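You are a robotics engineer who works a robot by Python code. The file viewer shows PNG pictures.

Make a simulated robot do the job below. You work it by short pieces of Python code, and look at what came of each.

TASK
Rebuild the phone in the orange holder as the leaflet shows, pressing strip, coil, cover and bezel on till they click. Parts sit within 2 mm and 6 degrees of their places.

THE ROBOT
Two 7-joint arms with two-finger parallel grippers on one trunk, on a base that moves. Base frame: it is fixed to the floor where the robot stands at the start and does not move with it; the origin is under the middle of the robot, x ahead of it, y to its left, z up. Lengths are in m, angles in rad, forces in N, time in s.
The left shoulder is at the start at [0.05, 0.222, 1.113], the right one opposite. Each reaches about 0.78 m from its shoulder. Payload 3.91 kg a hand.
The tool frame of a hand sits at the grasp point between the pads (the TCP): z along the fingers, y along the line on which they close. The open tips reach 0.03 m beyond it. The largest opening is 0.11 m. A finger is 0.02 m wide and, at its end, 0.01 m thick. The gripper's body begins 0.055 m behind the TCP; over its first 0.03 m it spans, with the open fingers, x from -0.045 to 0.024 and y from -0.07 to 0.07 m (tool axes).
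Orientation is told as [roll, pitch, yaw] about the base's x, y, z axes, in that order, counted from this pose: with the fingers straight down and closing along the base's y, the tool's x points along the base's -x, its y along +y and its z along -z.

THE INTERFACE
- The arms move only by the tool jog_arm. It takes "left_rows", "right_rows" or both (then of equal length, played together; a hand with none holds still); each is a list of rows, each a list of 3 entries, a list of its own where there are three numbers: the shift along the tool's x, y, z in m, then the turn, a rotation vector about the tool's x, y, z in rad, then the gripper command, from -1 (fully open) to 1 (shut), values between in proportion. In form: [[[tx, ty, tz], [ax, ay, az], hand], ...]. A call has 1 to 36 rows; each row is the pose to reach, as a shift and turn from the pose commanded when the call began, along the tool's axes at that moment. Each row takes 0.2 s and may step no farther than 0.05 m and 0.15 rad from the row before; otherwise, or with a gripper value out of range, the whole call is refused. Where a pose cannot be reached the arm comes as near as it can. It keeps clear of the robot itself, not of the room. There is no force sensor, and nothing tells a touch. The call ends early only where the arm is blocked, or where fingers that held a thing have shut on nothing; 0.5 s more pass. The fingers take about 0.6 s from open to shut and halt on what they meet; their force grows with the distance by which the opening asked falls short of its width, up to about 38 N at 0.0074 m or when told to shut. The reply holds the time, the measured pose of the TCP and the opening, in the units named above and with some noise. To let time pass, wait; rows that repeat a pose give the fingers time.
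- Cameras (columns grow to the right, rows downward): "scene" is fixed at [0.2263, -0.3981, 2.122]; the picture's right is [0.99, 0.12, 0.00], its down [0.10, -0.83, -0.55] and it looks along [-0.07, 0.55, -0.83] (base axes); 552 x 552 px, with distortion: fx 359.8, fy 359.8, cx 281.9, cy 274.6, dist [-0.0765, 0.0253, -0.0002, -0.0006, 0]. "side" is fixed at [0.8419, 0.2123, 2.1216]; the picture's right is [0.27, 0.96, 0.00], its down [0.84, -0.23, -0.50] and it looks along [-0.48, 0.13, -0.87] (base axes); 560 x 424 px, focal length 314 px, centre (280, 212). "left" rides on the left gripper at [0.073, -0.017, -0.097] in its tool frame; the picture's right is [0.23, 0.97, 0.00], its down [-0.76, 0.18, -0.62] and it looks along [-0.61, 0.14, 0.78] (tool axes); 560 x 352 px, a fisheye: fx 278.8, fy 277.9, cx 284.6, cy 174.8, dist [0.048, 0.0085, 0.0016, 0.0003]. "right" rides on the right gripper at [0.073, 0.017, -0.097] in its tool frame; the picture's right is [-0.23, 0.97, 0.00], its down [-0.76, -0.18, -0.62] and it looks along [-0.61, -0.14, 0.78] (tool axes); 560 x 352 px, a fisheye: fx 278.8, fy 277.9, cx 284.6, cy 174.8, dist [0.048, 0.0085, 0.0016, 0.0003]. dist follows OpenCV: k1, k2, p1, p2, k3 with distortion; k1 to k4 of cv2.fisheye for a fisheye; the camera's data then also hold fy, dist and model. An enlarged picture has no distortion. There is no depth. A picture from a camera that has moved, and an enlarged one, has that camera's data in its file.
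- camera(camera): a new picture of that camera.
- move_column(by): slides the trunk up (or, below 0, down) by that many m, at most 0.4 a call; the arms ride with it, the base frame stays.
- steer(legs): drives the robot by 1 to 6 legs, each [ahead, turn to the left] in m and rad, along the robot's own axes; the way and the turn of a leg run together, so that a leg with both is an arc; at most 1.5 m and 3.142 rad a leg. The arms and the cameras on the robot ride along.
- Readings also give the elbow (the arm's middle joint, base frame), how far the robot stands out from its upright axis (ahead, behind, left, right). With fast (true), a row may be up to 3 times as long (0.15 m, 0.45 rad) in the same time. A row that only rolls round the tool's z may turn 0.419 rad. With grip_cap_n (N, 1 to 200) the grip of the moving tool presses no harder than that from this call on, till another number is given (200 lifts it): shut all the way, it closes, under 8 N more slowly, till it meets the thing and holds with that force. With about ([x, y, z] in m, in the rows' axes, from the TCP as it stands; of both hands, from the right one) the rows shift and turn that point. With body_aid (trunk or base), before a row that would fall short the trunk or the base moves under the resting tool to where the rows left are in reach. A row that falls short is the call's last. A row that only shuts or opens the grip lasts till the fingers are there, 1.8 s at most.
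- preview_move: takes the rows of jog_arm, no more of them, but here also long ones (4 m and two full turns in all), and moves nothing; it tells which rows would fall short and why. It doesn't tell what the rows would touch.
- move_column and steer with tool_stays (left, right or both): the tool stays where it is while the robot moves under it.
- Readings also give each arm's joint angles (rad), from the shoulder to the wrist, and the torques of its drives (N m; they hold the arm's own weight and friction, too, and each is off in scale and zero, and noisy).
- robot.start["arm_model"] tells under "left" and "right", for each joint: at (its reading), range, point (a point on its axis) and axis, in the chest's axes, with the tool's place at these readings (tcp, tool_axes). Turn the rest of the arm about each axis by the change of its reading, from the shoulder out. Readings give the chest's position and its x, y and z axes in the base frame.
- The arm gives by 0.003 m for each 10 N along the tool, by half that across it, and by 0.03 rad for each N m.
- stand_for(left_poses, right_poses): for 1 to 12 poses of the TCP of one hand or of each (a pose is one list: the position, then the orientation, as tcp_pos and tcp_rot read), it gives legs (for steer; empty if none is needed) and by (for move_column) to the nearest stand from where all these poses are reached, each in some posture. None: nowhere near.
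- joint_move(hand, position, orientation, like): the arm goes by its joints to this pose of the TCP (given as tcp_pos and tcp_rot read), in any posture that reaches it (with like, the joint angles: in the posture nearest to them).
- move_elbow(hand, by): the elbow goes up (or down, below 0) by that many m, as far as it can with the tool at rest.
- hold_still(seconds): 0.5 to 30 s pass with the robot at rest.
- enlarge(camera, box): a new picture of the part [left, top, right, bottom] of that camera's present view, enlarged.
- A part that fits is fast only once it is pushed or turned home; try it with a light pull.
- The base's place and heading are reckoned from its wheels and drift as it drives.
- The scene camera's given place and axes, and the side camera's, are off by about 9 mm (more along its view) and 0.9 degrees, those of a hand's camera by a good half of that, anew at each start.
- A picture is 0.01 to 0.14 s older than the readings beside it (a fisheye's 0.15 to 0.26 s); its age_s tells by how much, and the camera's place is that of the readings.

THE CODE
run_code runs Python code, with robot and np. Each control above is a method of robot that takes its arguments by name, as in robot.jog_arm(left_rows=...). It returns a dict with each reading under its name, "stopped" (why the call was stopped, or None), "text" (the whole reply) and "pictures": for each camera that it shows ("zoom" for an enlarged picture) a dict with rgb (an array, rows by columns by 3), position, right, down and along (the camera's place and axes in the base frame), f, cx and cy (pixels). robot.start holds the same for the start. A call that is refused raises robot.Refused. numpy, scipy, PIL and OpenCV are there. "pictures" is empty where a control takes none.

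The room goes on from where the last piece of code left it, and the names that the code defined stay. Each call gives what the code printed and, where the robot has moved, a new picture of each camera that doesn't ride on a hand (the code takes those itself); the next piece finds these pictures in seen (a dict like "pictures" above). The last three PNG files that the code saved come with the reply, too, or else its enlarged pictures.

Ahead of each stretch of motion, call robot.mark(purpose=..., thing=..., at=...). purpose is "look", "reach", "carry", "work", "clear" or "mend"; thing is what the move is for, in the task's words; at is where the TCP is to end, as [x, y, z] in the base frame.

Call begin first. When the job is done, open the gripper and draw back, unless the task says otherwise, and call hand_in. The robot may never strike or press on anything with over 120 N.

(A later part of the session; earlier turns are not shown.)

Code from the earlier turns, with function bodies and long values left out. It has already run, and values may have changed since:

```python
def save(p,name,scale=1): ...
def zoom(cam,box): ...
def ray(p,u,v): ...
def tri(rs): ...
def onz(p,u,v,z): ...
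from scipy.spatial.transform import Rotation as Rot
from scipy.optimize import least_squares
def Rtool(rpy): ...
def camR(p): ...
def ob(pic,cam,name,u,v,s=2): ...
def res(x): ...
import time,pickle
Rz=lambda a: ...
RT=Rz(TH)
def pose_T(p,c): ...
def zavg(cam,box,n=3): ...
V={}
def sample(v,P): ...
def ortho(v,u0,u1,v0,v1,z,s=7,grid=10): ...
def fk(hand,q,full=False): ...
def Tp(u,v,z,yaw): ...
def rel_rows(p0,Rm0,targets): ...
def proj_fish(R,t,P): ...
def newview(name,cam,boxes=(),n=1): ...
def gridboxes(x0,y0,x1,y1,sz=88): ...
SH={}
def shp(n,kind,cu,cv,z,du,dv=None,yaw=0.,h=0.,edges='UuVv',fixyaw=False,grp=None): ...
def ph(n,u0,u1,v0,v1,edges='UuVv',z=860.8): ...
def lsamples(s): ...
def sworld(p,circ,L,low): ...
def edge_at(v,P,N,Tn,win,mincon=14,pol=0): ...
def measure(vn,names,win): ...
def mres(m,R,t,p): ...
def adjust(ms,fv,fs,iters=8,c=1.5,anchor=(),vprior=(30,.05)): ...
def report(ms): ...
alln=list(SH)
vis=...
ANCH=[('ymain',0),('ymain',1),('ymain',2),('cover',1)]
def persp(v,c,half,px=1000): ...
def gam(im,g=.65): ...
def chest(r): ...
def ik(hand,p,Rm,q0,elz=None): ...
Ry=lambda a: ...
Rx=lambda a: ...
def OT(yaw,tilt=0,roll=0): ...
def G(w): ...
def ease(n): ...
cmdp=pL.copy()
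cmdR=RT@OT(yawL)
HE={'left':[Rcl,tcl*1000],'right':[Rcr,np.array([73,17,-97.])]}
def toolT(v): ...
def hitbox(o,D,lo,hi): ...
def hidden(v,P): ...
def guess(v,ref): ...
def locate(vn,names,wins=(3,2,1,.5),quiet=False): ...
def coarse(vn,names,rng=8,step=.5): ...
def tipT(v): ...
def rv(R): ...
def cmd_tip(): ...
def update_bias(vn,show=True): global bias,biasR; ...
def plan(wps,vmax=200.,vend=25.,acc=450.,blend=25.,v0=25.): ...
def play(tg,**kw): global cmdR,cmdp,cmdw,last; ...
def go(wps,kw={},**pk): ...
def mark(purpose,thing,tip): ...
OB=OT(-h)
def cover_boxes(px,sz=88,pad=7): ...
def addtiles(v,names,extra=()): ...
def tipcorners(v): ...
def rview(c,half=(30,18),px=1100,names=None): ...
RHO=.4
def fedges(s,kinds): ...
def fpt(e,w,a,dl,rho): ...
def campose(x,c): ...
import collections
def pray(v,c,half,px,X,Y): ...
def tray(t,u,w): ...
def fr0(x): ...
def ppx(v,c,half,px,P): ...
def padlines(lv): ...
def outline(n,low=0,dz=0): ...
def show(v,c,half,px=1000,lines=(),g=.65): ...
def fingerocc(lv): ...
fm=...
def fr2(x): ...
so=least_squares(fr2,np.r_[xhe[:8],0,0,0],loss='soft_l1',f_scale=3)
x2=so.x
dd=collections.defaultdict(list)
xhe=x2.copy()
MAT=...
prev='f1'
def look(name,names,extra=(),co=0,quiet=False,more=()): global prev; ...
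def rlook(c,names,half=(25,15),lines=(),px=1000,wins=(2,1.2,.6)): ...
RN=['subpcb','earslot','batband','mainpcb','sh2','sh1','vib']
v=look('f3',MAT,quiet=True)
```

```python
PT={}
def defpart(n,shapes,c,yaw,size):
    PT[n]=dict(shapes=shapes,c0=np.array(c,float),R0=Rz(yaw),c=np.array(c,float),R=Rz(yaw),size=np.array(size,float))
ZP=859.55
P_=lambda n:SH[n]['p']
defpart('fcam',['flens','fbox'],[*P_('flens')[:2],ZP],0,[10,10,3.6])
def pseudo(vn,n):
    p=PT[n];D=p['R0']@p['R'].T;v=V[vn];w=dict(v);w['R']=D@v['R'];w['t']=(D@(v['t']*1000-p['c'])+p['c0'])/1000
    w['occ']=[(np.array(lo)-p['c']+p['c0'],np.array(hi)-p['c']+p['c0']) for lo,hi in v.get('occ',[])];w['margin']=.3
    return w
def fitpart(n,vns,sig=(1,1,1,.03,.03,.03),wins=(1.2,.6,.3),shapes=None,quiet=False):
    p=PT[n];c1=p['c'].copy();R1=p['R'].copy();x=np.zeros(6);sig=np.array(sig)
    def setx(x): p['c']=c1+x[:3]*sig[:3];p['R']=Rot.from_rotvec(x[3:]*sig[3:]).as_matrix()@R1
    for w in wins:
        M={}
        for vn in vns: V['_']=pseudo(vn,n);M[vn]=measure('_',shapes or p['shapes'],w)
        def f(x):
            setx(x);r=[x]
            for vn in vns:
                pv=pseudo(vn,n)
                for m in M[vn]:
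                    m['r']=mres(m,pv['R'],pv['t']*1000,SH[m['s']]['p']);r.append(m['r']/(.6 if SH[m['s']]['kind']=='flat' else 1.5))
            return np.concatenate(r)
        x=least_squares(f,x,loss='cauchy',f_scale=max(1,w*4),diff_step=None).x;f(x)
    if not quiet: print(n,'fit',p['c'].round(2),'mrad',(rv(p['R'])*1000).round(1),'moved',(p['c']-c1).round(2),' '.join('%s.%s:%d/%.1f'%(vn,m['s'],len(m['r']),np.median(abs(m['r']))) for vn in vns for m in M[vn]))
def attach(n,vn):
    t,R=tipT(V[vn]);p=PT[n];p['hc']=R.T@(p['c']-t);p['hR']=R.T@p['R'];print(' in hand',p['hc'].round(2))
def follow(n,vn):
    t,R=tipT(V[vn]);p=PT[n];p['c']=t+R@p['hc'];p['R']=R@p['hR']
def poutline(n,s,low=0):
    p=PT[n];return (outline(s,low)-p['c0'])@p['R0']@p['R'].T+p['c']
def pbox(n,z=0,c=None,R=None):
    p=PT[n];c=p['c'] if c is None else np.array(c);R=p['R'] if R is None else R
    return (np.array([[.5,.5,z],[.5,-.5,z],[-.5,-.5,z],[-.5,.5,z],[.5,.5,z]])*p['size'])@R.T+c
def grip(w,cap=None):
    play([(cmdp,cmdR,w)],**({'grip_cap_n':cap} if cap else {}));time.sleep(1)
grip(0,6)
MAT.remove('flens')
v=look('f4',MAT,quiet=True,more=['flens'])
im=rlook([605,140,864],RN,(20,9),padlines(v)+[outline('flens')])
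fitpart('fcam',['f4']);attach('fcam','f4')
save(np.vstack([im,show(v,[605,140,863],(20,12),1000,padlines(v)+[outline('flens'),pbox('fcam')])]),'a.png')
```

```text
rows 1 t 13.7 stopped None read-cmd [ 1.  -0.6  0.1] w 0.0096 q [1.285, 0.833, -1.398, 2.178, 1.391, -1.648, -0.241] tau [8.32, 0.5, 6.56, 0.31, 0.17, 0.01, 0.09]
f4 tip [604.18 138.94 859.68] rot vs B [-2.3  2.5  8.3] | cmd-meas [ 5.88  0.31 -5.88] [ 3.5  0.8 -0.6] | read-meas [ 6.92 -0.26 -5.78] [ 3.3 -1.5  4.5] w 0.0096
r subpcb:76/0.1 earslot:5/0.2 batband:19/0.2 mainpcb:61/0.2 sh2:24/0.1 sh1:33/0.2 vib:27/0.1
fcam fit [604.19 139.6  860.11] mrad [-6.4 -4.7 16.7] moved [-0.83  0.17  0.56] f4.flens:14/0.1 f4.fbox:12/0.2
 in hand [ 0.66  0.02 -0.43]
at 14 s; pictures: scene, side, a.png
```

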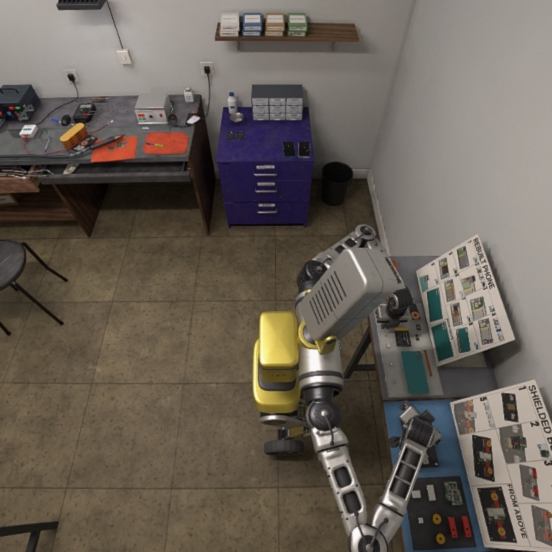

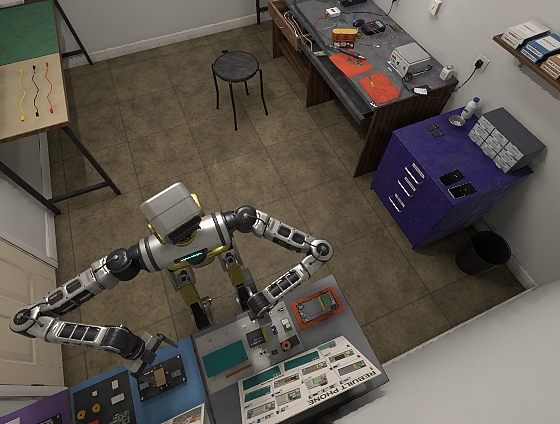

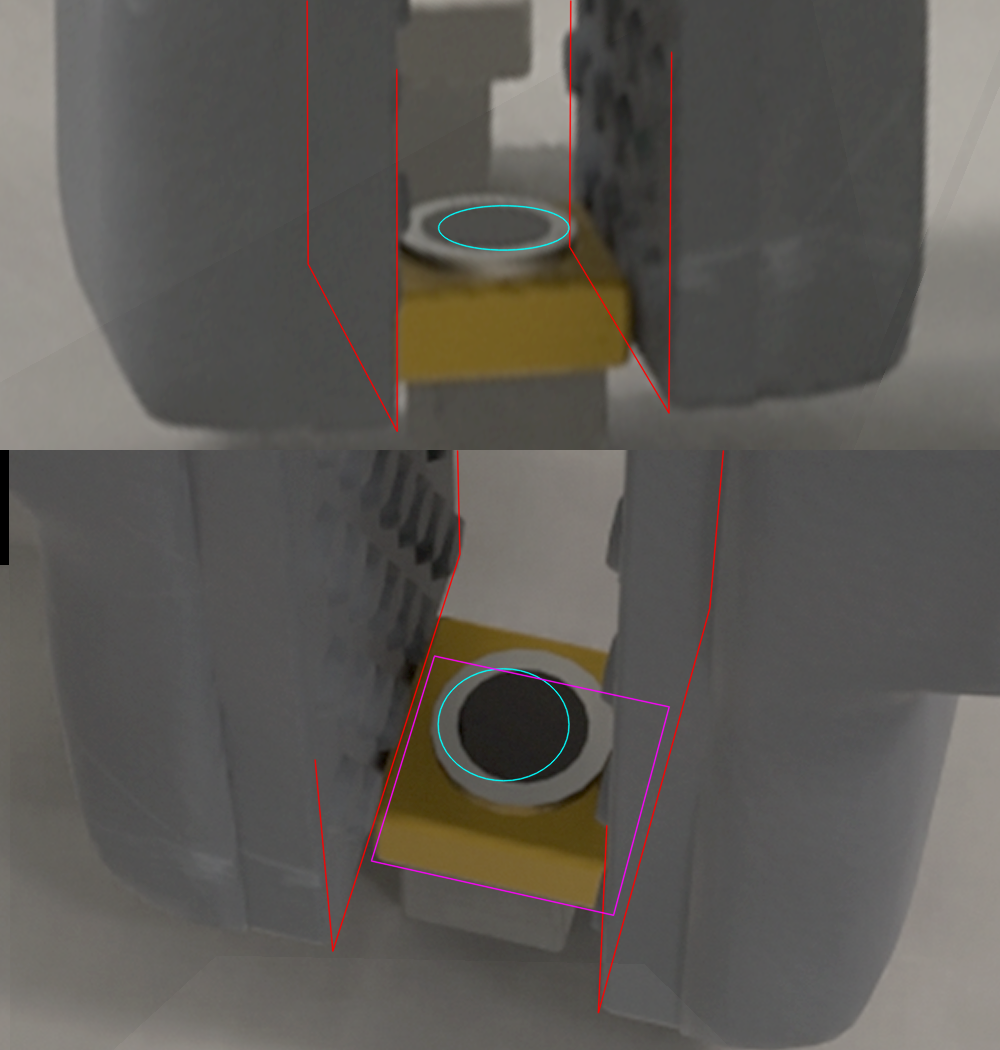

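```python
PT['fcam']['c'][2]=ZP;fitpart('fcam',['f4','r'],sig=(.5,.5,.05,.005,.005,.02));attach('fcam','f4')
def go(wps,kw={},tail=3,**pk):
    tg=plan(wps,**pk);play(tg+[tg[-1]]*tail,**kw);time.sleep(.8)
def tip_for(n,c,yaw=0.,level=False):
    p=PT[n];R=Rz(yaw)@p['hR'].T
    if not level:
        a=np.arctan2(-R[0,1],R[1,1]);R=OT(a)
    return np.array(c)-R@p['hc'],R
PHN=['ymain','ysub','usbp','spkp','rc1','rc2','yband']
# pocket centres from their ribs
def ribset(n,cu,cv,du,dv,g=.4):
    o=[]
    for k,(a,b) in dict(U=(1,0),u=(-1,0),V=(0,1),v=(0,-1)).items():
        shp(n+k,'sil',cu+a*(du/2+g+.6),cv+b*(dv/2+g+.6),862.15,1.2 if a else du*.8+.6,1.2 if b else dv*.8+.6,h=1.3,fixyaw=True);o.append(n+k)
    return o
def fitshapes(names,vns,wins=(.5,.35,.25),anchor=()):
    for w in wins:
        m=sum([measure(k,names,w) for k in vns],[]);adjust(m,[],names,c=1.,anchor=anchor)
    for n in names: print(n,SH[n]['p'].round(3),' '.join('%d/%.1f'%(len(q['r']),np.median(abs(q['r']))) for q in m if q['s']==n))
rn=ribset('rf',646.95,424.3,10,10);fitshapes(rn,['left1','left2'],anchor=[(n,j) for n in rn for j in(2,6)])
TG={'fcam':[646.95,424.3]}
t,R=tip_for('fcam',[*TG['fcam'],866]);R=OB
mark('carry','front camera',t)
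p0=tipT(V[prev])[0]
go([([p0[0],p0[1],895],OB,0),([t[0],t[1],895],R,0),([t[0],t[1],873],R,0)],blend=22)
v=look('f5',PHN,co=5,more=['fcamp','earp','green','wall'])
follow('fcam','f5');fitpart('fcam',['f5'],sig=(.3,.3,.05,.005,.02,.02))
save(v['full'],'a.png',2);save(show(v,[650,420,865],(28,22),1000,padlines(v)+[outline('fcamp'),pbox('fcam')]),'b.png')
```

```text
fcam fit [604.27 139.33 859.65] mrad [-6.8 -4.9 19. ] moved [ 0.08 -0.27  0.1 ] f4.flens:14/0.2 f4.fbox:12/0.3 r.flens:12/0.1 r.fbox:12/0.2
 in hand [0.39 0.09 0.03]
rfU [652.749 424.263 862.15    1.35    8.591   0.      1.3  ] 22/0.1 22/0.1
rfu [641.012 424.273 862.15    1.334   8.551  -0.      1.3  ] 22/0.1 22/0.1
rfV [646.881 430.14  862.15    8.562   1.29   -0.      1.3  ] 22/0.1 22/0.1
rfv [646.885 418.402 862.15    8.559   1.304  -0.      1.3  ] 22/0.2 22/0.1
rows 15 t 16.8 stopped None read-cmd [ 0.3 -0.8  0.2] w 0.0096 q [1.211, 1.419, -1.253, 1.752, 1.511, -1.545, -1.246] tau [6.31, 3.23, 7.48, 0.12, 0.14, -0.06, 0.14]
coarse (array([ 1.5, -0.6,  0.8]), 21.1, 7.0)
f5 rc1:8/0.1 rc2:22/0.1
f5 tip [647.9  422.96 872.61] rot vs B [-5.   4.4 -1. ] | cmd-meas [ 4.83  1.26 -5.49] [ 8.5 -3.7  0.3] | read-meas [ 5.1   0.38 -5.31] [ 6.  -1.4  4.8] w 0.0096
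fcam fit [647.98 423.33 872.58] mrad [-10.1  -5.4  12.4] moved [-0.01 -0.02  0.  ] f5.flens:14/0.2 f5.fbox:12/0.2
at 17 s; pictures: scene, side, a.png, b.png
```

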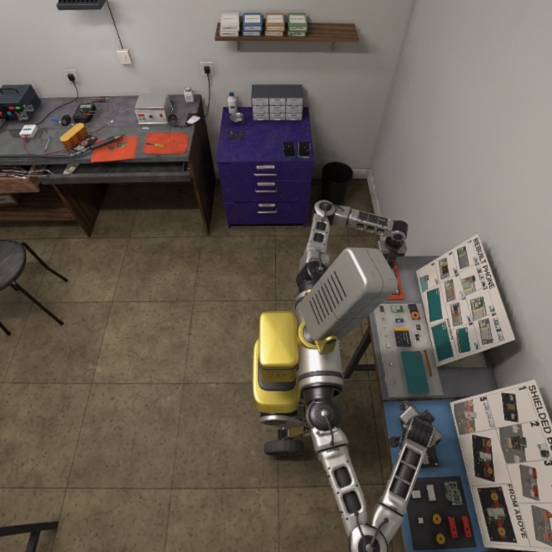

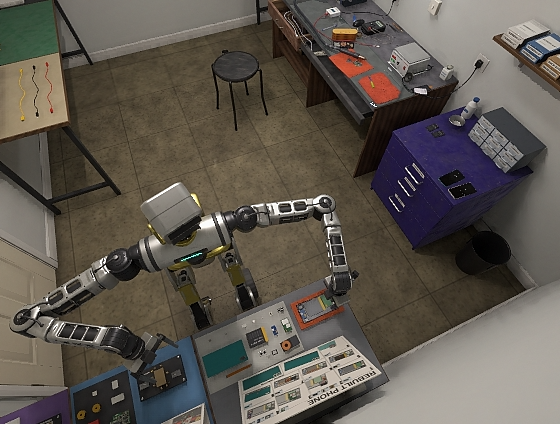

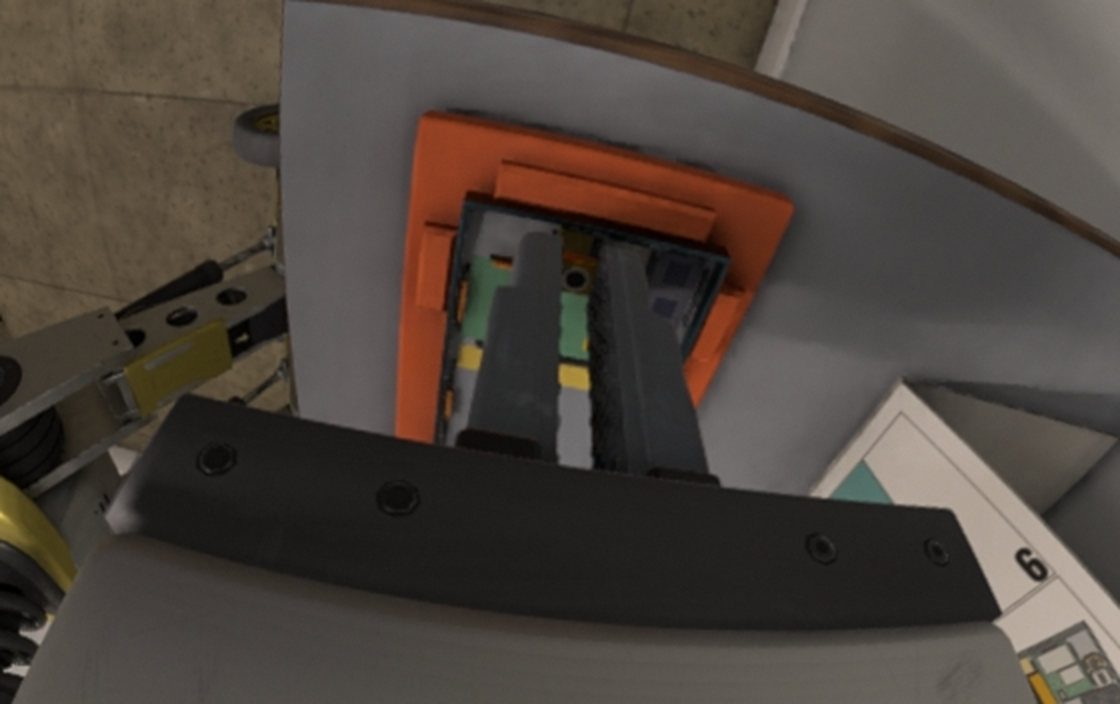

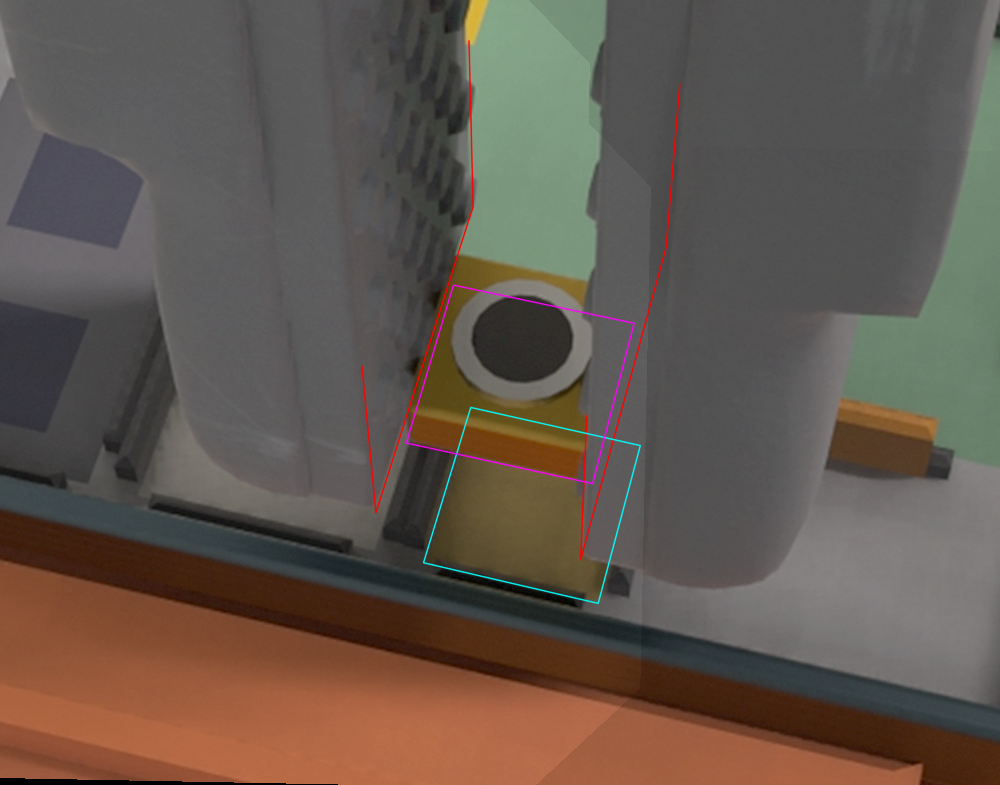

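```python
def measure(vn,names,win):
    v=V[vn];out=[];o=v['t']*1000
    for n in names:
        s=SH[n];L=lsamples(s);P,N,Tn=sworld(s['p'],s['circ'],L,np.zeros(len(L)))
        near=((o-P)*N).sum(1)>0
        low=(near&(s['kind']=='sil'))*1.
        P,N,Tn=sworld(s['p'],s['circ'],L,low)
        if s['kind'] in('round','rin'):
            N=np.cross(P-o,Tn)*(1 if s['kind']=='round' else -1);N/=np.linalg.norm(N,axis=1)[:,None];P=P+N*s['p'][6]
        ok=~hidden(v,P)
        if s['kind'] in('far','round'): ok&=~near
        if s['kind'] in('near','rin'): ok&=near
        if 'mask' in s: ok&=s['mask'](P)
        w=min(win,.45*min(s['p'][3],s['p'][4]))
        ms=[(i,edge_at(v,P[i],N[i],Tn[i],w,pol=s.get('pol',0))) for i in np.where(ok)[0]];ms=[m for m in ms if m[1]]
        if len(ms)>=3:
            I=[m[0] for m in ms];out.append(dict(v=vn,s=n,L=L[I],low=low[I],d=np.array([m[1][0] for m in ms]),f=np.array([m[1][1] for m in ms])*s.get('w',1)))
    return out
def mres(m,R,t,p):
    s=SH[m['s']];P,N,Tn=sworld(p,s['circ'],m['L'],m['low']);n=np.cross(P-t,Tn);D=np.linalg.norm(n,axis=1);n/=D[:,None]
    return (((m['d']@R.T)*n).sum(1)-{'round':1,'rin':-1}.get(s['kind'],0)*p[6]/D)*m['f']
def lsamples(s):
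    p=s['p']
    if s['circ']:
        n=int(np.clip(p[3]*4,28,48));a=np.arange(n)*2*np.pi/n
        return np.c_[.5*np.cos(a),.5*np.sin(a),np.cos(a),np.sin(a)]
    o=[]
    for e in s['edges']:
        L=p[4] if e in 'Uu' else p[3]; n=int(np.clip(L/1.1,4,s.get('n',24))); m=.5-max(min(.2,1.0/L),s.get('end',0)/L); g=1 if e.isupper() else -1
        for t in np.linspace(-m,m,n): o.append([.5*g,t,g,0] if e in 'Uu' else [t,.5*g,0,g])
    return np.array(o)
shp('hold','round',652.8,356.7,856.3,105.5,187,h=1.5,fixyaw=True);SH['hold'].update(n=40,end=3)
shp('wallr','round',652.8,356.65,865.4,74.6,154.4,h=.5,fixyaw=True);SH['wallr'].update(n=50,end=3)
shp('walli','rin',652.8,356.65,865.4,73.6,153.4,h=.5,fixyaw=True);SH['walli'].update(n=50,end=3)
SH['yband']['n']=44
im=[ortho(V[k],540,800,330,520,849.6,2.8,20) for k in('side0','scene0')];save(np.hstack(im),'a.png')
V['f5']['tiles']+=[zoom('left',b) for b in gridboxes(100,0,188,215)+[[190,0,278,88],[280,0,368,88],[370,10,458,98],[465,50,553,138],[185,45,273,133],[330,80,418,168],[320,140,408,228]]]
save(ortho(V['f5'],540,800,330,520,849.6,4,10),'b.png')
fitshapes(['hold','wallr','walli'],['left0','left1','left2','side0','scene0','right0','right1','right2'],(2.5,1.5,.8,.4))
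```

```text
hold [652.651 356.571 857.248 106.806 190.403   0.      0.113] 120/0.1 114/0.2 102/0.1 80/0.1 80/0.1 50/0.0 57/0.1 73/0.1
wallr [652.981 356.779 865.507  75.094 157.222  -0.      0.141] 136/0.5 99/0.3 129/0.3 100/0.4 100/1.1 74/0.1 51/0.6 100/0.1
walli [652.176 357.728 865.57   73.659 153.34    0.     -0.02 ] 50/0.1 50/0.1 50/0.3 100/0.3 100/0.6 95/0.3 81/0.1 99/0.1
at 17 s; pictures: a.png, b.png
```

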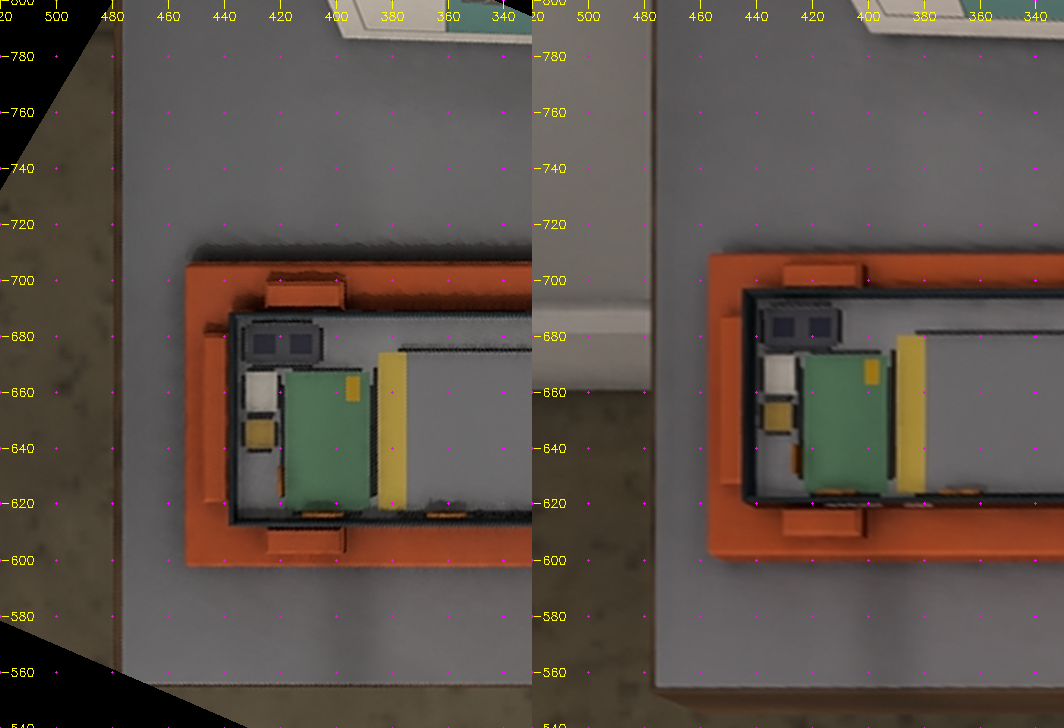

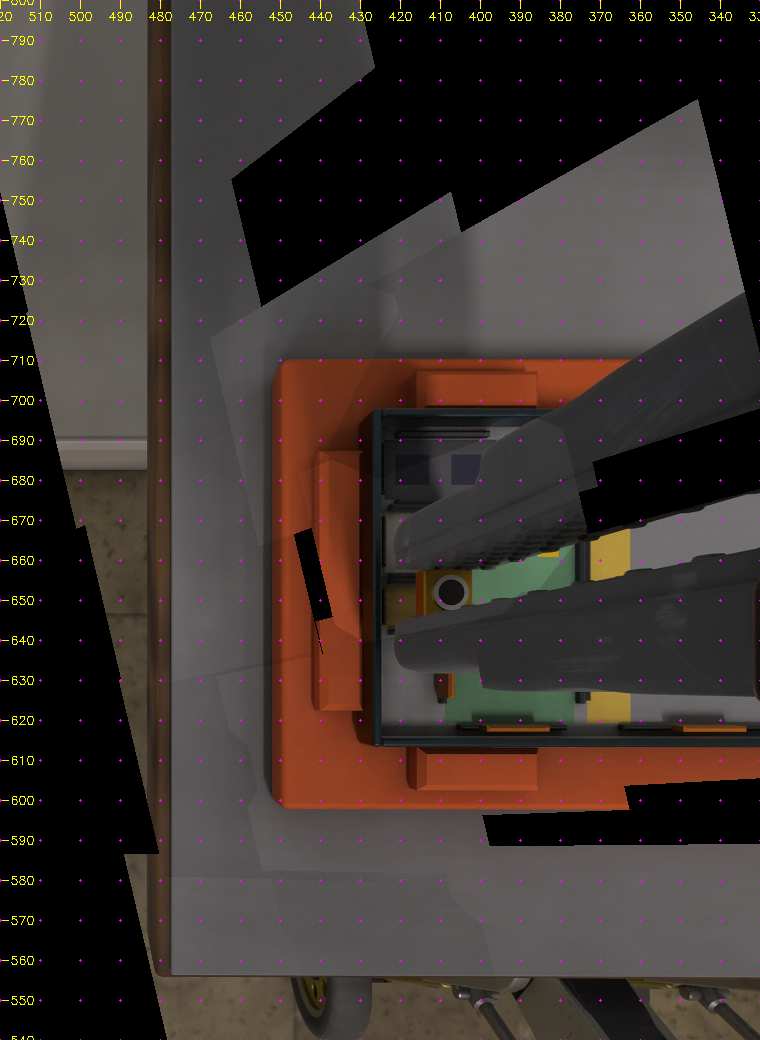

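```python
shp('wallr','round',652.85,356.6,865.4,74.7,154.5,h=.5,fixyaw=True);SH['wallr'].update(n=50,end=3,pol=1)
shp('walli','rin',652.85,356.6,865.4,73.7,153.5,h=.5,fixyaw=True);SH['walli'].update(n=50,end=3,pol=1)
shp('sheet','flat',666.5,277.2,849.6,220,400,edges='uV',fixyaw=True);SH['sheet'].update(n=70,end=4,pol=-1)
fitshapes(['wallr','walli'],['left0','left1','left2','right0','right1','right2'],(.5,.4,.3),anchor=[('wallr',6),('walli',6)])
fitshapes(['sheet'],['left0','left1','left2','right0','side0','scene0','f1','f2','f4'],(1.2,.8,.4))
fitshapes(['tab1','tab2','tab3'],['left0','left1','left2','right0','right2'],(.4,.3))
BG=['hold','sheet','wallr','walli']
locate('f5',PHN+BG,(1,.6,.3));update_bias('f5')
for k in ('left0','left1','left2','right0','right1','right2'): vis[k]=list(vis[k])+BG
for k in ('side0','scene0'): vis[k]=list(vis[k])+['hold','sheet']
vis['f5']=PHN+BG
for win in (.4,.3):
    ms=sum([measure(k,vis[k],win) for k in vis],[]);adjust(ms,list(vis),alln+BG,anchor=ANCH+[('wallr',6),('walli',6)],c=.7)
report([m for m in ms if m['v']=='f5' or m['s'] in BG])
for n in BG+PHN: print(n,SH[n]['p'].round(3))
def tipsd(vn):
    v=V[vn];r=tipT(v)[0]-v['t']*1000;J=np.c_[np.eye(3),np.cross(np.eye(3),r).T];return np.sqrt(np.diag(J@v['C']@J.T))*.5
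update_bias('f5');print(tipsd('f5'))
RP=['hold','wallr','subpcb','mainpcb','sh1','sh2','earslot','batband','yband']
follow('fcam','f5')
save(rlook([650,424,868],RP,(30,14),padlines(V['f5'])+[pbox('fcam'),outline('fcamp')]),'a.png')
fitpart('fcam',['f5','r'],sig=(.3,.3,.3,.005,.02,.02))
```

```text
wallr [652.63  356.55  865.601  74.688 154.067  -0.      0.5  ] 150/0.4 115/0.2 150/0.2 76/0.3 80/0.6 99/0.8
walli [653.307 357.125 865.498  73.675 153.471  -0.      0.5  ] 40/0.3 13/0.1 16/0.2 93/0.3 63/0.2 72/0.5
sheet [665.188 277.062 847.315 220.073 399.992   0.      0.   ] 57/0.1 23/0.1 30/0.1 50/0.2 134/0.2 117/0.1
tab1 [630.58  416.284 865.587  10.505   1.363   0.      0.   ] 13/0.1 13/0.1 13/0.0 8/1.1 13/0.1
tab2 [618.94  401.357 865.251   1.499  14.015  -0.      0.   ] 20/0.1 16/0.8 16/0.1 15/2.5 13/0.2
tab3 [618.92  357.444 865.328   1.467  13.721   0.      0.   ] 16/0.2 16/0.6 16/0.2 14/0.1 16/0.3
f5 rc1:9/0.3 rc2:26/1.9 yband:3/0.2 hold:29/0.2 sheet:95/0.1 wallr:37/2.0
f5 tip [647.43 423.   872.62] rot vs B [-2.3 -5.8  1. ] | cmd-meas [ 5.3   1.21 -5.49] [ 5.8  6.5 -1.7] | read-meas [ 5.57  0.34 -5.32] [3.3 8.8 2.8] w 0.0096
side0 hold:80/0.1 sheet:134/0.1
scene0 hold:80/0.1 sheet:117/0.1
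left0 hold:120/0.1 sheet:57/0.1 wallr:149/0.2 walli:40/0.1
left1 hold:114/0.1 sheet:23/0.2 wallr:116/0.2 walli:13/0.2
right1 hold:57/0.1 sheet:29/0.5 wallr:80/0.4 walli:62/0.1
right0 hold:50/0.1 sheet:50/0.2 wallr:76/0.2 walli:94/0.2
left2 hold:102/0.1 sheet:31/0.1 wallr:150/0.2 walli:16/0.2
right2 hold:63/0.1 sheet:65/0.2 wallr:100/1.3 walli:71/0.5
f5 rc1:9/0.0 rc2:26/0.1 yband:3/1.2 hold:29/0.1 sheet:95/0.1 wallr:38/0.4
hold [652.783 356.545 857.115 106.663 190.499   0.      0.146]
sheet [665.191 277.087 847.42  220.073 399.994   0.      0.   ]
wallr [652.839 356.539 865.622  74.239 154.102  -0.      0.5  ]
walli [653.26  357.12  865.578  73.677 153.471  -0.      0.5  ]
ymain [662.9   391.4   860.8     8.869   4.884   0.      0.   ]
ysub [662.716 296.817 860.87    9.147   4.985   0.      0.   ]
usbp [652.728 287.663 860.9     8.866   7.398   0.      0.   ]
spkp [627.907 294.333 860.943   9.605  12.602   0.      0.   ]
rc1 [678.709 409.834 860.721   7.007   7.826  -0.      0.   ]
rc2 [678.704 422.775 860.716   7.014   7.825  -0.      0.   ]
yband [650.817 377.459 860.842  49.795   9.991  -0.      0.   ]
f5 tip [647.8  422.98 872.64] rot vs B [-0.5  0.1  0.3] | cmd-meas [ 4.93  1.24 -5.52] [ 4.   0.7 -0.9] | read-meas [ 5.2   0.36 -5.34] [1.5 2.9 3.5] w 0.0096
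[0.043  0.0369 0.0542]
r hold:57/0.1 wallr:100/1.1 subpcb:78/0.1 mainpcb:80/0.2 sh1:38/0.2 sh2:26/0.1 earslot:26/0.2 batband:19/0.1 yband:53/0.1
fcam fit [647.87 423.57 872.98] mrad [ -4.1 -13.1  15.1] moved [-0.02  0.2   0.37] f5.flens:23/0.1 f5.fbox:12/0.2 r.flens:21/0.5 r.fbox:11/0.3
at 17 s; pictures: a.png
```

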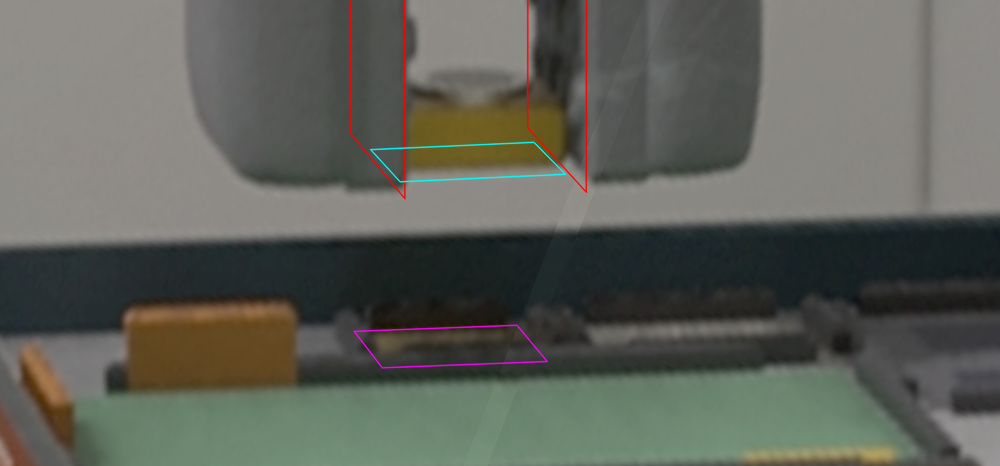

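```python
V['rf5']=V['r']
def hidden(v,P):
    if v.get('cam') not in HE: return np.zeros(len(P),bool)
    R,t=toolT(v);o=HE[v['cam']][1];D=(P-t)@R-o;w=v['read'][v['cam']+'_grip_width']*500;m=v.get('margin',.6 if v['cam']=='left' else 3)
    H=hitbox(o,D,[-45,-58,-130],[25,58,-54])
    for s in (1,-1):
        for y0,y1,z0,z1,x in ((w-m,w+11.5,-60,29+m,10+m),(w,w+14+m,-60,22,10+m),(w,w+17+m,-60,6,11),(w-2,w+19,-130,-48,18)):
            H|=hitbox(o,D,[-x,min(s*y0,s*y1),z0],[x,max(s*y0,s*y1),z1])
    for lo,hi in v.get('occ',[]): H|=hitbox(v['t']*1000,P-v['t']*1000,lo,hi)
    if not v.get('pseudo'):
        for lo,hi in OCC: H|=hitbox(v['t']*1000,(P-v['t']*1000),lo,hi)&(P[:,2]<hi[2]-1.2)
    return H
OCC=[([615,279,857],[616.7,434.3,866.1]),([688.9,279,857],[690.6,434.3,866.1]),([615,279,857],[690.6,280.7,866.1]),([615,432.6,857],[690.6,434.3,866.1])]
_ps=pseudo
def pseudo(vn,n):
    w=_ps(vn,n);w['pseudo']=True;return w
ph('yband',620.2,675.7,372.46,382.45,'Uuv');SH['yband']['n']=50
ph('green',620,668.8,385.4,415.1);SH['green']['n']=44;ph('rcp',671.75,685.65,403.35,429.25)
RIB={'fcam':rn,'ear':ribset('re',661.85,423.78,13.96,10.97,.28),'rcam':ribset('rr',678.7,416.3,13.96,25.93,.28)}
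nn=RIB['ear']+RIB['rcam'];fitshapes(nn,['left1','left2'],anchor=[(n,j) for n in nn for j in(2,6)])
fitshapes(['yband','green','rcp'],['left1','left2'],(.3,.2),anchor=[(n,2) for n in('yband','green','rcp')])
L5=PHN+['green','rcp','tab1','tab2','tab3','rrU','rrv','rfu','rfU']
V['f5b']=dict(V['f5']);locate('f5b',L5,(.4,.25));print(tipT(V['f5b'])[0],tipsd('f5b'))
locate('f5b',L5+BG,(.4,.25));print(tipT(V['f5b'])[0],tipsd('f5b'))
lines=[outline(n) for n in('yband','green','rcp','rc1','rc2','rrU','tab1','tab2','rfU','reU')]
save(np.hstack([show(V['f5b'],[678,415,861],(13,22),600,lines,.5),show(V['f5b'],[624,405,861],(13,22),600,lines)]),'a.png')
save(np.hstack([show(V['f5b'],[627,417,862],(6,6),550),show(V['f5b'],[654,426,862],(6,6),550,g=.45)]),'b.png')
save(show(V['rf5'],[650,400,864],(45,18),1300,[outline(n) for n in('yband','ribb2','tab1','wall','ribb')]),'c.png')
```

```text
reU [669.575 423.743 862.15    1.465   9.377   0.      1.3  ] 23/0.1 24/0.1
reu [654.003 423.78  862.15    1.153   9.358  -0.      1.3  ] 24/0.1 24/0.1
reV [661.781 430.048 862.15   11.715   1.446  -0.      1.3  ] 28/0.1 28/0.1
rev [661.779 417.354 862.15   11.742   1.424   0.      1.3  ] 28/0.6 28/0.2
rrU [686.601 416.301 862.15    1.309  21.309   0.      1.3  ] 46/0.1 46/0.1
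rru [670.94  416.292 862.15    1.213  21.301   0.      1.3  ] 46/0.2 44/0.2
rrV [678.684 430.147 862.15   11.76    1.239  -0.      1.3  ] 28/0.1 28/0.1
rrv [678.696 402.428 862.15   11.736   1.172  -0.      1.3  ] 28/0.1 28/0.1
yband [647.822 377.451 860.8    55.74    9.99   -0.      0.   ] 68/0.1 68/0.0
green [644.53  400.205 860.8    48.985  30.103  -0.      0.   ] 126/0.2 136/0.2
rcp [678.82  416.328 860.8    14.292  26.431  -0.      0.   ] 72/0.5 71/0.2
f5b rc2:25/0.2 yband:15/2.0 green:21/0.4 rcp:30/0.1 tab2:16/0.4 tab3:11/0.1 rrU:35/0.0 rfu:4/0.4 rfU:10/1.2
[647.5797 423.2652 873.3925] [0.025  0.0177 0.0379]
f5b rc1:3/1.8 rc2:25/0.6 yband:9/1.8 green:20/1.0 rcp:29/0.3 tab2:16/0.1 tab3:11/0.0 rrU:36/0.3 rfu:4/0.6 rfU:10/1.1 hold:16/2.1 sheet:74/0.1 wallr:25/2.4
[647.5798 423.2389 873.0376] [0.0148 0.0182 0.0184]
at 17 s; pictures: a.png, b.png, c.png
```

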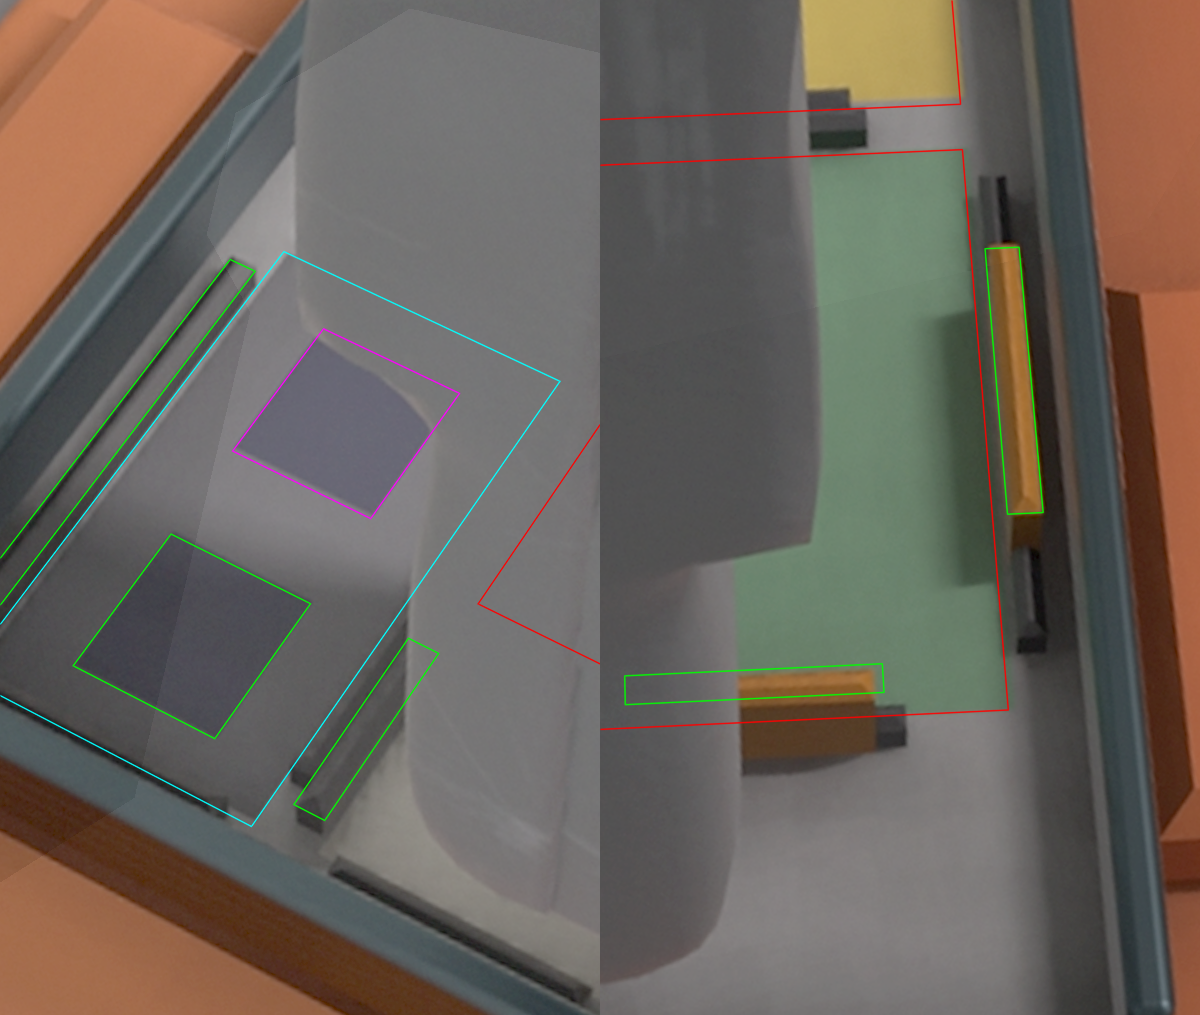

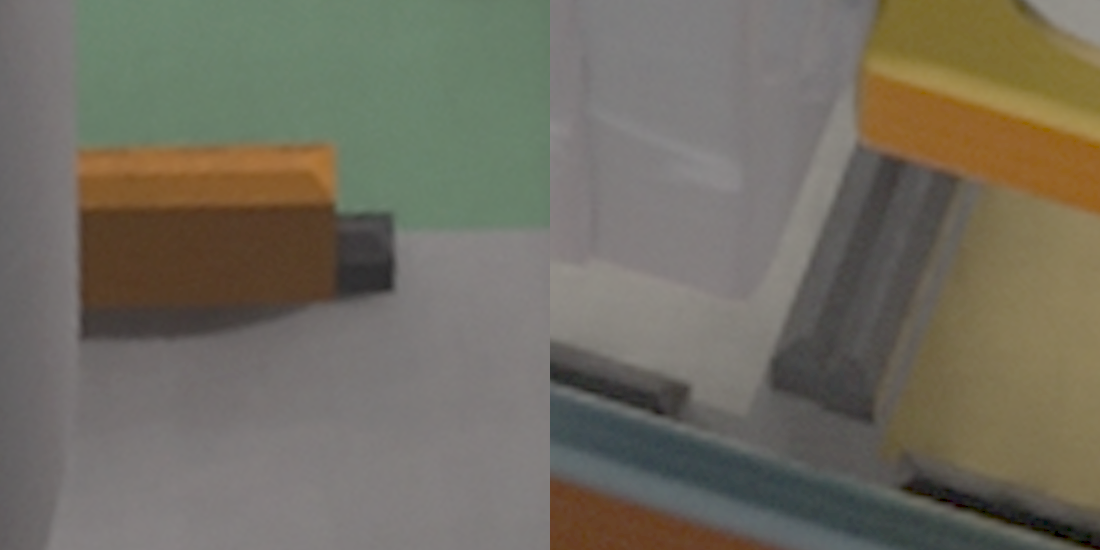

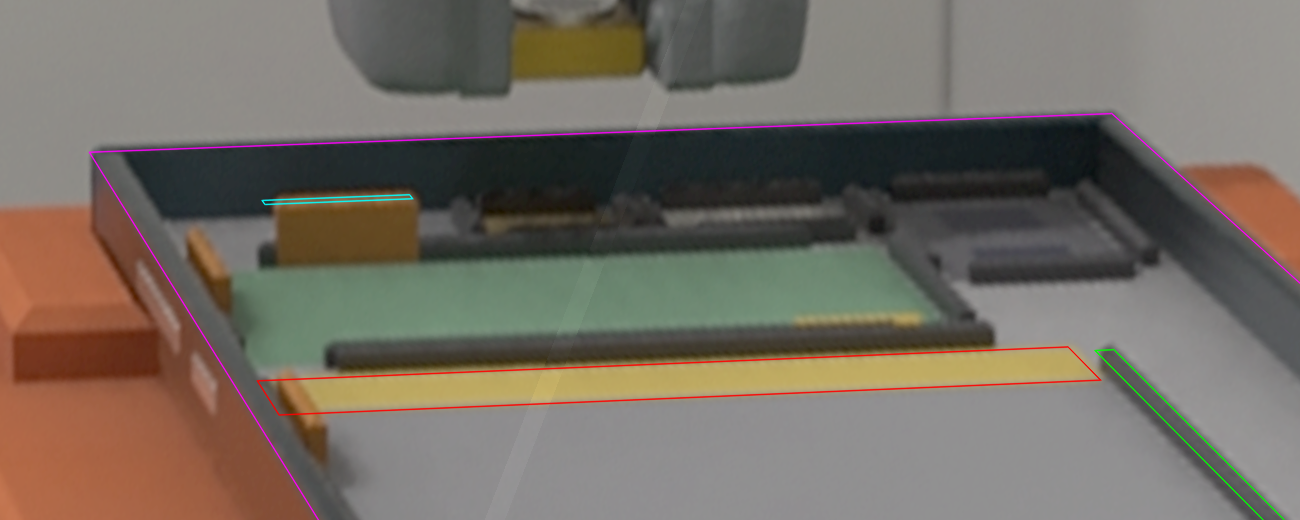

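```python
def hidden(v,P):
    if v.get('cam') not in HE: return np.zeros(len(P),bool)
    R,t=toolT(v);o=HE[v['cam']][1];D=(P-t)@R-o;w=v['read'][v['cam']+'_grip_width']*500;m=v.get('margin',.6 if v['cam']=='left' else 3)
    H=hitbox(o,D,[-45,-58,-130],[25,58,-54])
    for s in (1,-1):
        for y0,y1,z0,z1,x in ((w-m,w+9+m,-60,29+m,10+m),(w,w+11+m,-60,27,8+m),(w,w+14.5+m,-60,10,10+m),(w-2,w+17,-130,-48,18)):
            H|=hitbox(o,D,[-x,min(s*y0,s*y1),z0],[x,max(s*y0,s*y1),z1])
    for lo,hi in v.get('occ',[]): H|=hitbox(v['t']*1000,P-v['t']*1000,lo,hi)
    if not v.get('pseudo'):
        for lo,hi in OCC: H|=hitbox(v['t']*1000,(P-v['t']*1000),lo,hi)&(P[:,2]<hi[2]-1.2)
    return H
V['rf5'].pop('occ',None)
shp('held','flat',647.87,423.57,877.5,5.2)
vis['f5']=PHN+['green','hold','sheet','held','rrU'];vis['rf5']=['hold','sheet','subpcb','mainpcb','sh1','sh2','earslot','batband','yband','held','rl1','rl2','ribb','ribb2']
vis['right2']=[n for n in vis['right2'] if not n.startswith('wall')]+['rl1','rl2','ribb','ribb2']
for k in('left0','left1','left2','right0','right1'): vis[k]=[n for n in vis[k] if not n.startswith('wall')]+['ribb','ribb2']
for k in('left1','left2'): vis[k]+=['green','rrU']
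SH['green']['mask']=lambda P:(P[:,0]<624)&((P[:,1]<387)|(P[:,1]>413))|(P[:,0]>665.5)&((P[:,1]<387)|(P[:,1]>413));SH['green']['n']=60
vis['f4']=[n for n in alln if n!='flens'];vis['f2']=alln
FS=alln+['hold','sheet','held','green','rrU','ribb','ribb2']
for win in (.5,.3):
    ms=sum([measure(k,vis[k],win) for k in vis],[]);adjust(ms,list(vis),FS,anchor=ANCH+[('green',2)],c=.7)
report([m for m in ms if m['v'] in('f5','rf5')])
for n in ['hold','sheet','held','green','rrU','ribb','ribb2']+PHN: print(n,SH[n]['p'].round(3))
update_bias('f5');print(tipsd('f5'))
follow('fcam','f5');fitpart('fcam',['f5','rf5'],sig=(.3,.3,.3,.005,.02,.02))
fitshapes(['wallr','tab2','tab3'],['f5','left2','left1'],(.4,.25),anchor=[('wallr',6)])
```

```text
f5 rc1:5/0.1 rc2:26/0.1 yband:19/0.1 green:6/0.0 hold:29/0.2 sheet:95/0.1 held:21/0.1 rrU:46/0.1
rf5 hold:33/0.2 sheet:22/0.1 subpcb:53/0.2 mainpcb:52/0.3 sh1:38/0.2 sh2:26/0.1 earslot:26/0.1 batband:13/0.1 yband:65/0.1 held:27/0.2 rl1:33/0.1 rl2:33/0.1 ribb:56/0.1 ribb2:52/0.3
hold [652.742 356.554 857.254 106.943 190.755   0.      0.023]
sheet [665.084 277.094 847.495 220.079 399.994   0.      0.   ]
held [647.763 423.574 877.64    5.245   5.2     0.      0.   ]
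green [644.352 400.366 860.8    48.761  29.89   -0.      0.   ]
rrU [686.591 416.318 862.16    1.329  21.33    0.      1.241]
ribb [676.593 345.586 862.164   1.311  59.496   0.      1.29 ]
ribb2 [647.759 307.846 862.533  44.895   1.055   0.      1.92 ]
ymain [662.9   391.4   860.8     8.872   4.888   0.      0.   ]
ysub [662.688 296.786 860.882   9.151   4.986   0.      0.   ]
usbp [652.694 287.631 860.908   8.869   7.396   0.      0.   ]
spkp [627.878 294.291 860.918   9.611  12.607   0.      0.   ]
rc1 [678.695 409.829 860.785   7.014   7.82   -0.      0.   ]
rc2 [678.693 422.769 860.793   7.015   7.828  -0.      0.   ]
yband [647.835 377.455 860.81   55.758   9.99   -0.      0.   ]
f5 tip [647.78 423.   872.8 ] rot vs B [-0.7  0.8  0.2] | cmd-meas [ 4.95  1.22 -5.68] [ 4.2 -0.  -0.9] | read-meas [ 5.22  0.34 -5.5 ] [1.7 2.2 3.6] w 0.0096
[0.0347 0.033  0.0459]
fcam fit [647.94 423.49 872.9 ] mrad [ -5.4 -10.    8.2] moved [0.07 0.1  0.13] f5.flens:23/0.1 f5.fbox:12/0.1 rf5.flens:27/0.4 rf5.fbox:24/0.5
wallr [652.708 356.612 866.263  73.921 153.793  -0.      0.5  ] 37/0.3 150/0.2 118/0.3
tab2 [619.026 401.372 865.171   1.262  14.097  -0.      0.   ] 16/0.1 16/0.1 16/0.8
tab3 [619.153 357.129 863.3     1.808  13.739   0.      0.   ] 12/0.1 16/0.2 16/0.4
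at 17 s; pictures: none, as the robot has not moved
```

```python
PT['fcam']['c']=np.array([647.82,423.48,872.85]);PT['fcam']['R']=np.eye(3);attach('fcam','f5')
TG['fcam']=[646.88,424.27]
L5=PHN+['green','hold','sheet','rrU']
RP=['hold','sheet','subpcb','mainpcb','sh1','sh2','earslot','batband','yband','rl1','rl2','ribb']
t,R=tip_for('fcam',[*TG['fcam'],866.5]);t[2]=866.55
go([(t,R,0)],vmax=20,vend=8,v0=10)
v=look('f6',L5,more=['fcamp','earp']);follow('fcam','f6');print(PT['fcam']['c'],tipsd('f6'))
def fingerocc(lv):
    p,R=tipT(lv);w=lv['read']['left_grip_width']*500;o=[]
    for s in(1,-1):
        C=np.array([p+R@np.array([x,s*y,z]) for x in(-10.3,10.3) for y in(w-.2,w+13) for z in(.5,-90)]);o.append((C.min(0),C.max(0)))
    return o
save(np.vstack([rlook([650,424,866],RP,(28,9),padlines(v)+[pbox('fcam')]),show(v,[650,422,863],(22,14),1000,padlines(v)+[outline('fcamp'),pbox('fcam')],.55)]),'a.png')
```

```text
in hand [ 0.48  0.04 -0.05]
rows 6 t 18.1 stopped None read-cmd [0.6 0.6 0.6] w 0.0096 q [1.197, 1.421, -1.26, 1.751, 1.506, -1.525, -1.248] tau [6.81, 3.43, 7.56, -0.24, 0.13, -0.03, 0.1]
f6 rc1:6/0.1 rc2:24/0.1 yband:18/0.1 green:6/0.2 hold:38/0.3 sheet:94/0.1 rrU:46/0.2
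f6 tip [647.21 423.55 866.28] rot vs B [-1.5  0.7  0.1] | cmd-meas [ 4.58  1.45 -5.41] [ 5.6 -0.7 -0.8] | read-meas [ 5.13  2.   -4.78] [2.5 0.3 3.7] w 0.0096
[647.2491 424.0347 866.3306] [0.0107 0.0071 0.0128]
r hold:39/0.1 sheet:70/0.0 subpcb:53/0.2 mainpcb:52/0.4 sh1:38/0.2 sh2:26/0.1 earslot:26/0.1 batband:13/0.1 yband:66/0.1 rl1:33/0.1 rl2:33/0.2 ribb:56/0.1
at 18 s; pictures: scene, side, a.png
```

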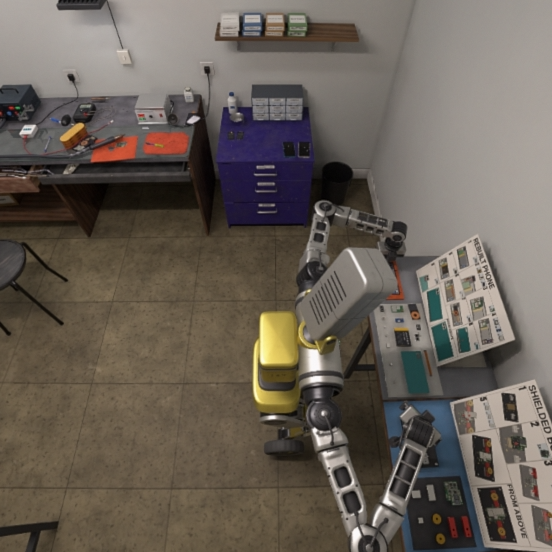

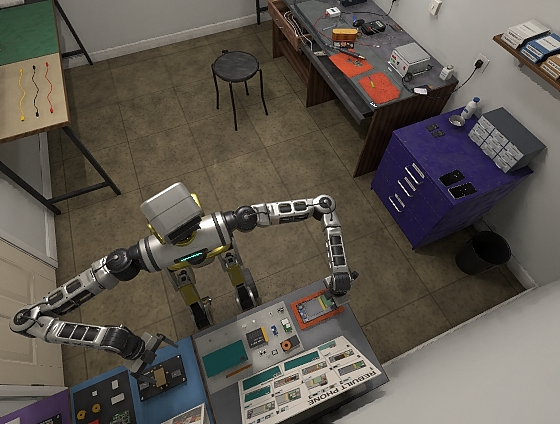

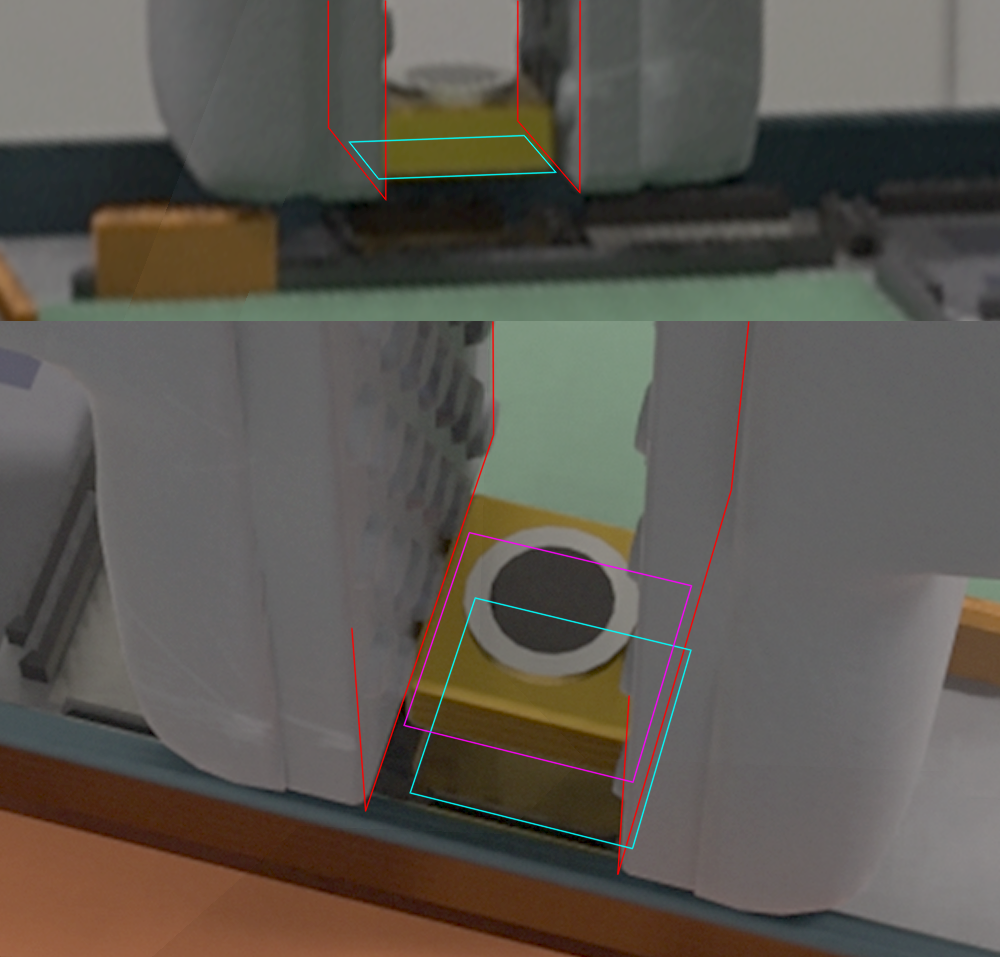

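```python
def release(t,R,w,n=2):
    tg=plan([(t,R,0)])[-1];play([tg]*n+[(tg[0],tg[1],w)]*2);time.sleep(.8)
t,R=tip_for('fcam',[*TG['fcam'],866.5]);t[2]=866.35
release(t,R,17)
v=look('f7',L5,more=['fcamp','earp'],quiet=True)
ZF=860.65
PT['fcam']['c']=np.array([*TG['fcam'],ZF]);PT['fcam']['R']=np.eye(3)
im=rlook([650,424,864],RP,(28,9),padlines(v)+[poutline('fcam','flens')])
save(np.vstack([im,show(v,[650,422,863],(22,14),1000,padlines(v)+[poutline('fcam','flens'),pbox('fcam',1)],.5)]),'a.png')
fitpart('fcam',['f7','r'],shapes=['flens'],sig=(1,1,1,.1,.1,.01))
```

```text
rows 4 t 19.2 stopped None read-cmd [1.  0.1 0.6] w 0.0164 q [1.199, 1.419, -1.26, 1.756, 1.497, -1.529, -1.241] tau [6.41, 3.44, 7.35, -0.35, 0.13, -0.01, 0.08]
f7 tip [647.19 423.52 866.3 ] rot vs B [ 8.6  0.9 -0. ] | cmd-meas [ 4.23  1.72 -5.35] [-3.  -1.6 -0.5] | read-meas [ 5.24  2.01 -4.79] [ 2.4 -0.9  2.8] w 0.0164
r hold:39/0.2 sheet:70/0.0 subpcb:53/0.2 mainpcb:52/0.5 sh1:38/0.2 sh2:26/0.1 earslot:26/0.1 batband:13/0.1 yband:65/0.1 rl1:33/0.1 rl2:33/0.2 ribb:56/0.1
fcam fit [646.75 424.37 860.94] mrad [  7.3 -12.5  -0.1] moved [-0.13  0.1   0.29] f7.flens:28/0.2 r.flens:23/0.3
at 19 s; pictures: scene, side, a.png
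```

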